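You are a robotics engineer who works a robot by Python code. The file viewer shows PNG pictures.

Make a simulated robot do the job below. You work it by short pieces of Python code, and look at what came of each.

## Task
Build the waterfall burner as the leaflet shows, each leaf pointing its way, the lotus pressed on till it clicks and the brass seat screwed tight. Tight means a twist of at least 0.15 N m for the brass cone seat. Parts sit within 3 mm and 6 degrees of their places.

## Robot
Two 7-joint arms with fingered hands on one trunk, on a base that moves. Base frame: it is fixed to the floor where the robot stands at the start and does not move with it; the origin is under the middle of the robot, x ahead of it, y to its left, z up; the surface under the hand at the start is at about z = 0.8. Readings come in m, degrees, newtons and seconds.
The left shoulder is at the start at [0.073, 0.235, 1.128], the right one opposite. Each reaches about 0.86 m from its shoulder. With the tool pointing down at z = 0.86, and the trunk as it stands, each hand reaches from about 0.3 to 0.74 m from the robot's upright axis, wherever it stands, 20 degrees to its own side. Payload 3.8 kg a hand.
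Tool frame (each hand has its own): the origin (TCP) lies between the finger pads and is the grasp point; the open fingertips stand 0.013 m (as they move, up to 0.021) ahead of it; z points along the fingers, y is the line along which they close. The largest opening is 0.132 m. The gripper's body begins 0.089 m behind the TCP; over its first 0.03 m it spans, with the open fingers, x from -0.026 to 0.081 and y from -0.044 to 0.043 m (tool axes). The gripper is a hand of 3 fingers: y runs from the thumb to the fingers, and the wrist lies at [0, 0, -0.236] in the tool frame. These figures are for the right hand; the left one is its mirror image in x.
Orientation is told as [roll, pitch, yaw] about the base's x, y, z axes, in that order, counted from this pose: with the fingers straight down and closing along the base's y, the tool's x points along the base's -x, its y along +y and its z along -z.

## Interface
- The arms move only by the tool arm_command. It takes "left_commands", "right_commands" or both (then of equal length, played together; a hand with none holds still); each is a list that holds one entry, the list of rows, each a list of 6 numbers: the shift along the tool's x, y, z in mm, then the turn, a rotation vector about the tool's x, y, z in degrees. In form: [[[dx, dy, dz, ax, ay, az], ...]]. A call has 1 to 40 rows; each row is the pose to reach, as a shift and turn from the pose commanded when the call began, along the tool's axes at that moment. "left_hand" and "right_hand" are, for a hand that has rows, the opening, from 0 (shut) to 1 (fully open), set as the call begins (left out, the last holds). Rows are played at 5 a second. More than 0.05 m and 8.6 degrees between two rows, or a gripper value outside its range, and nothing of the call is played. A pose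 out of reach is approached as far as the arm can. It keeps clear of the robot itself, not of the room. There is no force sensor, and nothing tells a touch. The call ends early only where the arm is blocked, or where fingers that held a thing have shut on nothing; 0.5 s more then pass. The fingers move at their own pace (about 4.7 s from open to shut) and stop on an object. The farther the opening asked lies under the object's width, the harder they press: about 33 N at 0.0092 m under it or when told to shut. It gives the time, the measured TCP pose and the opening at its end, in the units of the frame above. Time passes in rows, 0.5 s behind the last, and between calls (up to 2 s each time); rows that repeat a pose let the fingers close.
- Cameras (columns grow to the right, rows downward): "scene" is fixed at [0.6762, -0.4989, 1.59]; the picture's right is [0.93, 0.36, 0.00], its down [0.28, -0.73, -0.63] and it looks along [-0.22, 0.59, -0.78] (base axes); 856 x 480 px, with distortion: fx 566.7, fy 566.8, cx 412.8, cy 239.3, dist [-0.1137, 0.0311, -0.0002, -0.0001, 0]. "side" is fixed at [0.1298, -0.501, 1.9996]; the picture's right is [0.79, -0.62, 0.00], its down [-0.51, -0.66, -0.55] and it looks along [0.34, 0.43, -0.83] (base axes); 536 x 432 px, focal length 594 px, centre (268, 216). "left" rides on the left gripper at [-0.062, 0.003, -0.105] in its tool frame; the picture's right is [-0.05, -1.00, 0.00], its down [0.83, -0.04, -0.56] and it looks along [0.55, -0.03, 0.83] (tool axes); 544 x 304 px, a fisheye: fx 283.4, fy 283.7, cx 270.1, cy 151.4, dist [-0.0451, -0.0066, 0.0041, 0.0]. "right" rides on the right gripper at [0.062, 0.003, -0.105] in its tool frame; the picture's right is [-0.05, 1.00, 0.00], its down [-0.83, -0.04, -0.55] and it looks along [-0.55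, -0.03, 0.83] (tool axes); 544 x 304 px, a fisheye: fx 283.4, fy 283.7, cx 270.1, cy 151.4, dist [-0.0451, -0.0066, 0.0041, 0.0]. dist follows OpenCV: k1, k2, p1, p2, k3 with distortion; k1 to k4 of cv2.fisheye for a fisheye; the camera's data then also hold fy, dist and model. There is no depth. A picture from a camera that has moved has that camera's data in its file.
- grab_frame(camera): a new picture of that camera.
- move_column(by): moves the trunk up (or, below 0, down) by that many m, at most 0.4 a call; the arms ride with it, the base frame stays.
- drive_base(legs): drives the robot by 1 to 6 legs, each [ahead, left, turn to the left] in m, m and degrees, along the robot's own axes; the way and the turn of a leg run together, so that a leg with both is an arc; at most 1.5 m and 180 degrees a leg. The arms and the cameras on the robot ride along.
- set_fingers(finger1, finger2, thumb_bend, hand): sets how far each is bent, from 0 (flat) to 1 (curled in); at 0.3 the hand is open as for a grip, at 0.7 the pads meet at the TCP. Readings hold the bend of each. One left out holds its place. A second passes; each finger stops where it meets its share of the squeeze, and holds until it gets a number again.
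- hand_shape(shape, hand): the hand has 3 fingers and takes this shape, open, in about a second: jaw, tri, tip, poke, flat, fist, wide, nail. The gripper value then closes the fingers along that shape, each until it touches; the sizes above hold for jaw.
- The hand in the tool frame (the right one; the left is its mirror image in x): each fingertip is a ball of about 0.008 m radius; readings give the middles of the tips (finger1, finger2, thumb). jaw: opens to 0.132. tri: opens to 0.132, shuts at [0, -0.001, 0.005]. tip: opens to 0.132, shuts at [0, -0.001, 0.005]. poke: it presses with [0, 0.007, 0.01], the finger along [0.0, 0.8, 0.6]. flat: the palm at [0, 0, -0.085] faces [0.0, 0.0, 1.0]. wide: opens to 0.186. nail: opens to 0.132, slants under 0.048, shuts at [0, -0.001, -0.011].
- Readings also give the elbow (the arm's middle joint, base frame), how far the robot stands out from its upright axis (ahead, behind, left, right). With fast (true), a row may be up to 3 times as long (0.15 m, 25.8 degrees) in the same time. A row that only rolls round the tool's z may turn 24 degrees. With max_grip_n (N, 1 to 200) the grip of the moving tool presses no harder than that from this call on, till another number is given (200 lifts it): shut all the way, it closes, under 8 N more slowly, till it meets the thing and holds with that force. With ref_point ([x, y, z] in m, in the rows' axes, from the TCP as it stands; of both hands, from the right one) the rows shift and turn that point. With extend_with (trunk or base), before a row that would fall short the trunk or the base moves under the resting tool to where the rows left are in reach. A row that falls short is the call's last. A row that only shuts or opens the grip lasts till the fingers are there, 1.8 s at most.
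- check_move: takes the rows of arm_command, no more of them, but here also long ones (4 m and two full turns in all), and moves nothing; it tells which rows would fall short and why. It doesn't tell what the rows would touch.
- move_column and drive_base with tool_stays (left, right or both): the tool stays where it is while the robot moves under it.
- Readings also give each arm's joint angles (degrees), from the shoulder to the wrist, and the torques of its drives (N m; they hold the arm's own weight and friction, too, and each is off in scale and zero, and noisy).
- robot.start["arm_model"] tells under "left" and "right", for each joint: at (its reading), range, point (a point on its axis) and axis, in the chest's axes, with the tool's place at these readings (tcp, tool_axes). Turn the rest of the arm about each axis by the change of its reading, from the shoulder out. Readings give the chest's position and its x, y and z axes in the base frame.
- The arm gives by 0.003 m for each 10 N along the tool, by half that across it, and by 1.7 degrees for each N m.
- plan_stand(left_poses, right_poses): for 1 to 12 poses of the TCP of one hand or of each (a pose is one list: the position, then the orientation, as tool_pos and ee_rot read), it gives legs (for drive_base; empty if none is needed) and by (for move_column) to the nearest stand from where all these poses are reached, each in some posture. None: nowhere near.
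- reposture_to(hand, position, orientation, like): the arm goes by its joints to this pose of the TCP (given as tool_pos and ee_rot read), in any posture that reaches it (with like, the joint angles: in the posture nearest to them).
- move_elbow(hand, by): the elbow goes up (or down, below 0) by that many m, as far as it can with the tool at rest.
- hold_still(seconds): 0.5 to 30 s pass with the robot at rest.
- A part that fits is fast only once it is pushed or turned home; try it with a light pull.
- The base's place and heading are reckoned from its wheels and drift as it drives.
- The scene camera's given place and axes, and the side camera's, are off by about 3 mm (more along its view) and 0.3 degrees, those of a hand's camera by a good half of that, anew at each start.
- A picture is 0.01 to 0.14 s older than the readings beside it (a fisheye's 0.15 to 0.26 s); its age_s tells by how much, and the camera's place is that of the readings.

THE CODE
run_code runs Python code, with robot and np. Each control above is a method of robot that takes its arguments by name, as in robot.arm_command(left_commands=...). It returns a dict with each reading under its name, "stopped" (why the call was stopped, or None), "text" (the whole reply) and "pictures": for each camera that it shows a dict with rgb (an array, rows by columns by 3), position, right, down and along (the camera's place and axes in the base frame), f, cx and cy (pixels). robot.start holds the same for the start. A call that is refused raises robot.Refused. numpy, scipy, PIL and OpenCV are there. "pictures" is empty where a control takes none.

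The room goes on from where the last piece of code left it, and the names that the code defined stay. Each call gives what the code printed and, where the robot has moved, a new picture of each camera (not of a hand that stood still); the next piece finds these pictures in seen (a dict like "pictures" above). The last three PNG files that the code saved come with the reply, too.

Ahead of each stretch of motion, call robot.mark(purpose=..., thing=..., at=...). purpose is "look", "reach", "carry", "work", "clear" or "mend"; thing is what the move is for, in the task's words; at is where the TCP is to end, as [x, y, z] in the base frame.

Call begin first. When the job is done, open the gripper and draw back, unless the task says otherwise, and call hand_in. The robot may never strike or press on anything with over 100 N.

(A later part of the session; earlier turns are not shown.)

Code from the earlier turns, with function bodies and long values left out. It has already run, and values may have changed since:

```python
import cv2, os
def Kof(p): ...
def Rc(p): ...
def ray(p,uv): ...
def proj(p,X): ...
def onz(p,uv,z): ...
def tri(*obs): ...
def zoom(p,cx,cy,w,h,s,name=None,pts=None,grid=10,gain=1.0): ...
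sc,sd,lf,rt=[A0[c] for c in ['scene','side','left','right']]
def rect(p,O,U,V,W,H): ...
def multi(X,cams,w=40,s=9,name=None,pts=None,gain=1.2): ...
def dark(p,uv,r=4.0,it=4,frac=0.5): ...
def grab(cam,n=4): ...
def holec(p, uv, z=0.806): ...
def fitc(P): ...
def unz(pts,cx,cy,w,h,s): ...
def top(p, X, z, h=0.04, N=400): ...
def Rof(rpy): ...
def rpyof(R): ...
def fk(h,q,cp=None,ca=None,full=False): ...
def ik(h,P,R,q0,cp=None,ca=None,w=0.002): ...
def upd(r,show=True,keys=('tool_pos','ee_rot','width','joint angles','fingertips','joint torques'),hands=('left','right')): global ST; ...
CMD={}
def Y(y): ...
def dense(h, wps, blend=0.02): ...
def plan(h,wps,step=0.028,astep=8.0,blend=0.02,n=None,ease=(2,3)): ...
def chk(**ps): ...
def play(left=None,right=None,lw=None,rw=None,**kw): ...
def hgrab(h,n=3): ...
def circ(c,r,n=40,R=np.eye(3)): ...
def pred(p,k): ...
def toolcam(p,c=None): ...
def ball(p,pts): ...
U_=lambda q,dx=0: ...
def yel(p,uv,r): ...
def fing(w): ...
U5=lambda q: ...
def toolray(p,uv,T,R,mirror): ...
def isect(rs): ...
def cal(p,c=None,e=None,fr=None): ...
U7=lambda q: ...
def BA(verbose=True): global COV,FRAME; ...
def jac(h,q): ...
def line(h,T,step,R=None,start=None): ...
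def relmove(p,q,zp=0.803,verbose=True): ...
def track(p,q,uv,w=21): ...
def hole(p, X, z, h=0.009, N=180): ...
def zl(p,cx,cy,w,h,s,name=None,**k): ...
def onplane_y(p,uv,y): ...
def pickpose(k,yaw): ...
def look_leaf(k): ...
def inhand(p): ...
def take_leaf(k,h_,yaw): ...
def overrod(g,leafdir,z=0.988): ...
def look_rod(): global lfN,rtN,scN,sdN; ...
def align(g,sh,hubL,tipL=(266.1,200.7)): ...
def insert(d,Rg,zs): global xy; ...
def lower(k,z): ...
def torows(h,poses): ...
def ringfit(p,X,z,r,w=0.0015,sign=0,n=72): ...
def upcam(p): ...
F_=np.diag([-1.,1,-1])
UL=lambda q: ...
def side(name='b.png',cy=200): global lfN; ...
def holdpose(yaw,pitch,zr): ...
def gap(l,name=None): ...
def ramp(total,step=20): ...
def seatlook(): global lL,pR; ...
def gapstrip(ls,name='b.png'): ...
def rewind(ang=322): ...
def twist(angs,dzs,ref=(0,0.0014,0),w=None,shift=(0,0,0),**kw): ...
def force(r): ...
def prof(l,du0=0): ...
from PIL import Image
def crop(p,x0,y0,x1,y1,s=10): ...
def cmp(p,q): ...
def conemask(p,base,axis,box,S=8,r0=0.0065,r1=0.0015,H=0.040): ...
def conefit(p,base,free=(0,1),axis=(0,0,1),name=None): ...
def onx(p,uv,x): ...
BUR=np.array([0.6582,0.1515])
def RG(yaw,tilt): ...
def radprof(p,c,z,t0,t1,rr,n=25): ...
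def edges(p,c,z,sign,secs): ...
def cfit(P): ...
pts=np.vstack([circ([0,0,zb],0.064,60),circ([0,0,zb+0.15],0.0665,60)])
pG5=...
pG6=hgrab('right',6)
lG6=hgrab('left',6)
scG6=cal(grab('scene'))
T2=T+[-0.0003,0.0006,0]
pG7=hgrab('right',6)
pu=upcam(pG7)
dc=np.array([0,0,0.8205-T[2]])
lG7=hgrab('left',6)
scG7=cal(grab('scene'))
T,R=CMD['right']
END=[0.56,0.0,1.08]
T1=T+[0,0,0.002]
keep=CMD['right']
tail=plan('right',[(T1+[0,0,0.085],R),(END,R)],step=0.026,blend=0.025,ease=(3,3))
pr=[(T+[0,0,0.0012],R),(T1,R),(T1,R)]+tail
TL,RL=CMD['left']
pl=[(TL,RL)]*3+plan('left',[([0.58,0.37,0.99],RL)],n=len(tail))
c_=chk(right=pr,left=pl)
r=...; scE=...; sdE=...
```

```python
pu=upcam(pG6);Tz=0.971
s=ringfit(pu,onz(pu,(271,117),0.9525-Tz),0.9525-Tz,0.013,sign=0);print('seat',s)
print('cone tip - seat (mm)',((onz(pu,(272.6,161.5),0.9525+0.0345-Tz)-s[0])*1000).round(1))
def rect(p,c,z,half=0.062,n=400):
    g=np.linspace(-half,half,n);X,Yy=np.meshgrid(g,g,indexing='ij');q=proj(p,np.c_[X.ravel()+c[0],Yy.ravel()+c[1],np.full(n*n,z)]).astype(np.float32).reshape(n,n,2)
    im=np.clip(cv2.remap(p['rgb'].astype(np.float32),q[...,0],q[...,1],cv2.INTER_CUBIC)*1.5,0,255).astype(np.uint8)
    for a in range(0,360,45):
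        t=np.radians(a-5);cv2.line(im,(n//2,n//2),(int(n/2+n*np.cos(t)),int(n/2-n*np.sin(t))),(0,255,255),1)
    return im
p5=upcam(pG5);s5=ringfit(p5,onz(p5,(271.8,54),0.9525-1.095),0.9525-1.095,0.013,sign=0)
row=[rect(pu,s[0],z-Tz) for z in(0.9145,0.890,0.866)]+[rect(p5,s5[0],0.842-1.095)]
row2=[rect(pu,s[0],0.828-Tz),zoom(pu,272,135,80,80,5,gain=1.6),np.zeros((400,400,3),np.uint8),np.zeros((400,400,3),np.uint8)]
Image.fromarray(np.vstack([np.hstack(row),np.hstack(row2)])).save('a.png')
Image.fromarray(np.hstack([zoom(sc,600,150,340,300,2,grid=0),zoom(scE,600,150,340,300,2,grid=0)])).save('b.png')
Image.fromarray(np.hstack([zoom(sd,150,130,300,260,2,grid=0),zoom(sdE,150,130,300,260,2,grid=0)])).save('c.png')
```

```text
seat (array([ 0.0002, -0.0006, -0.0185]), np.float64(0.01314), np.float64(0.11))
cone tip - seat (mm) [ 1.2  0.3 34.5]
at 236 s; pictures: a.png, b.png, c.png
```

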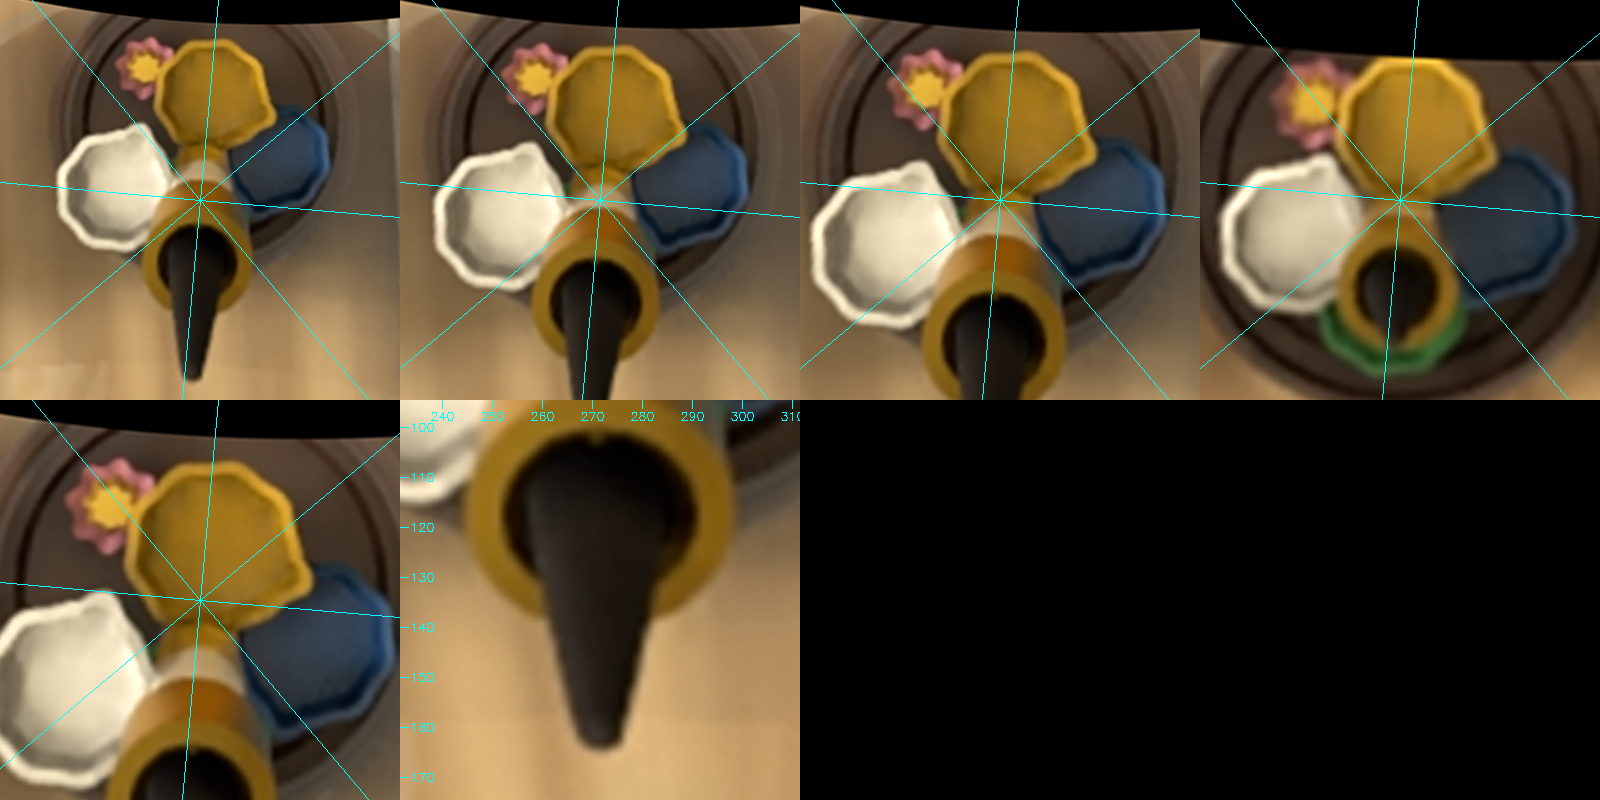

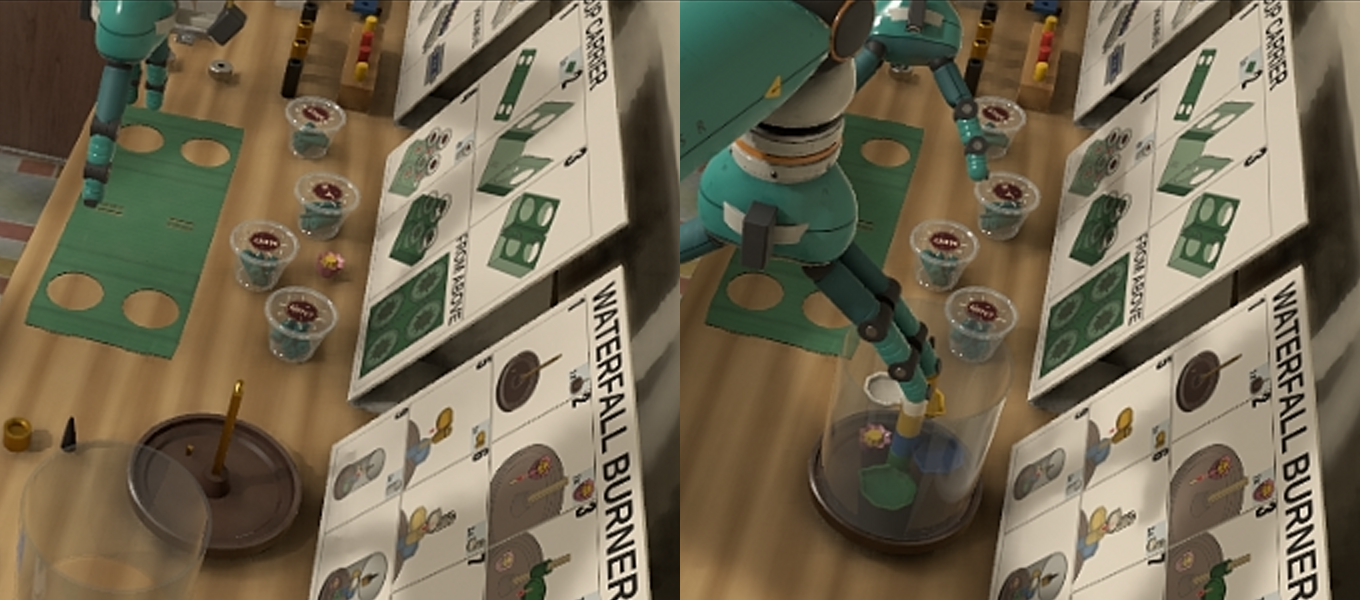

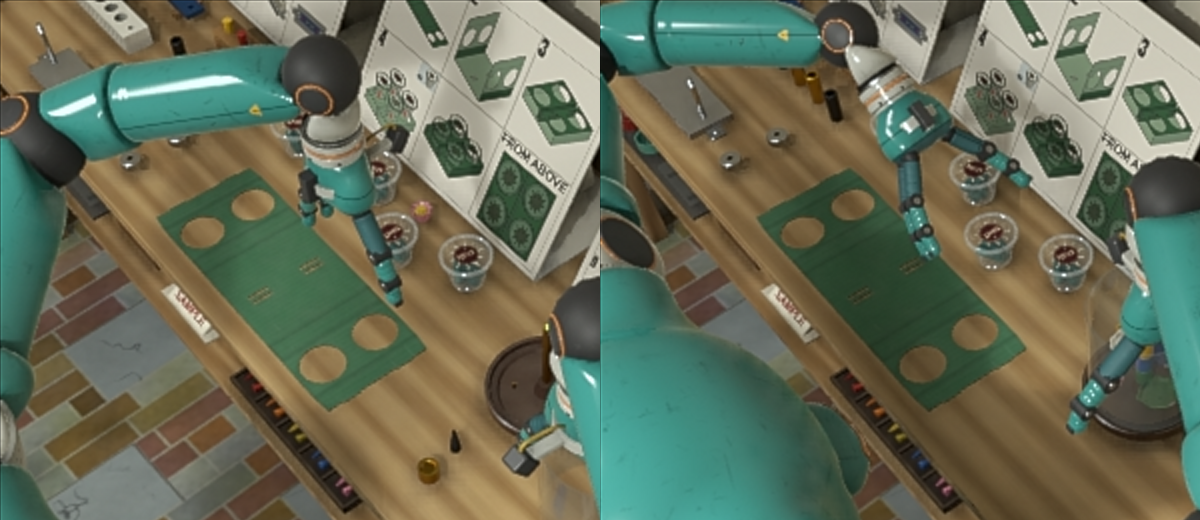

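Request:
hand_in()

```text
Handed in.
```

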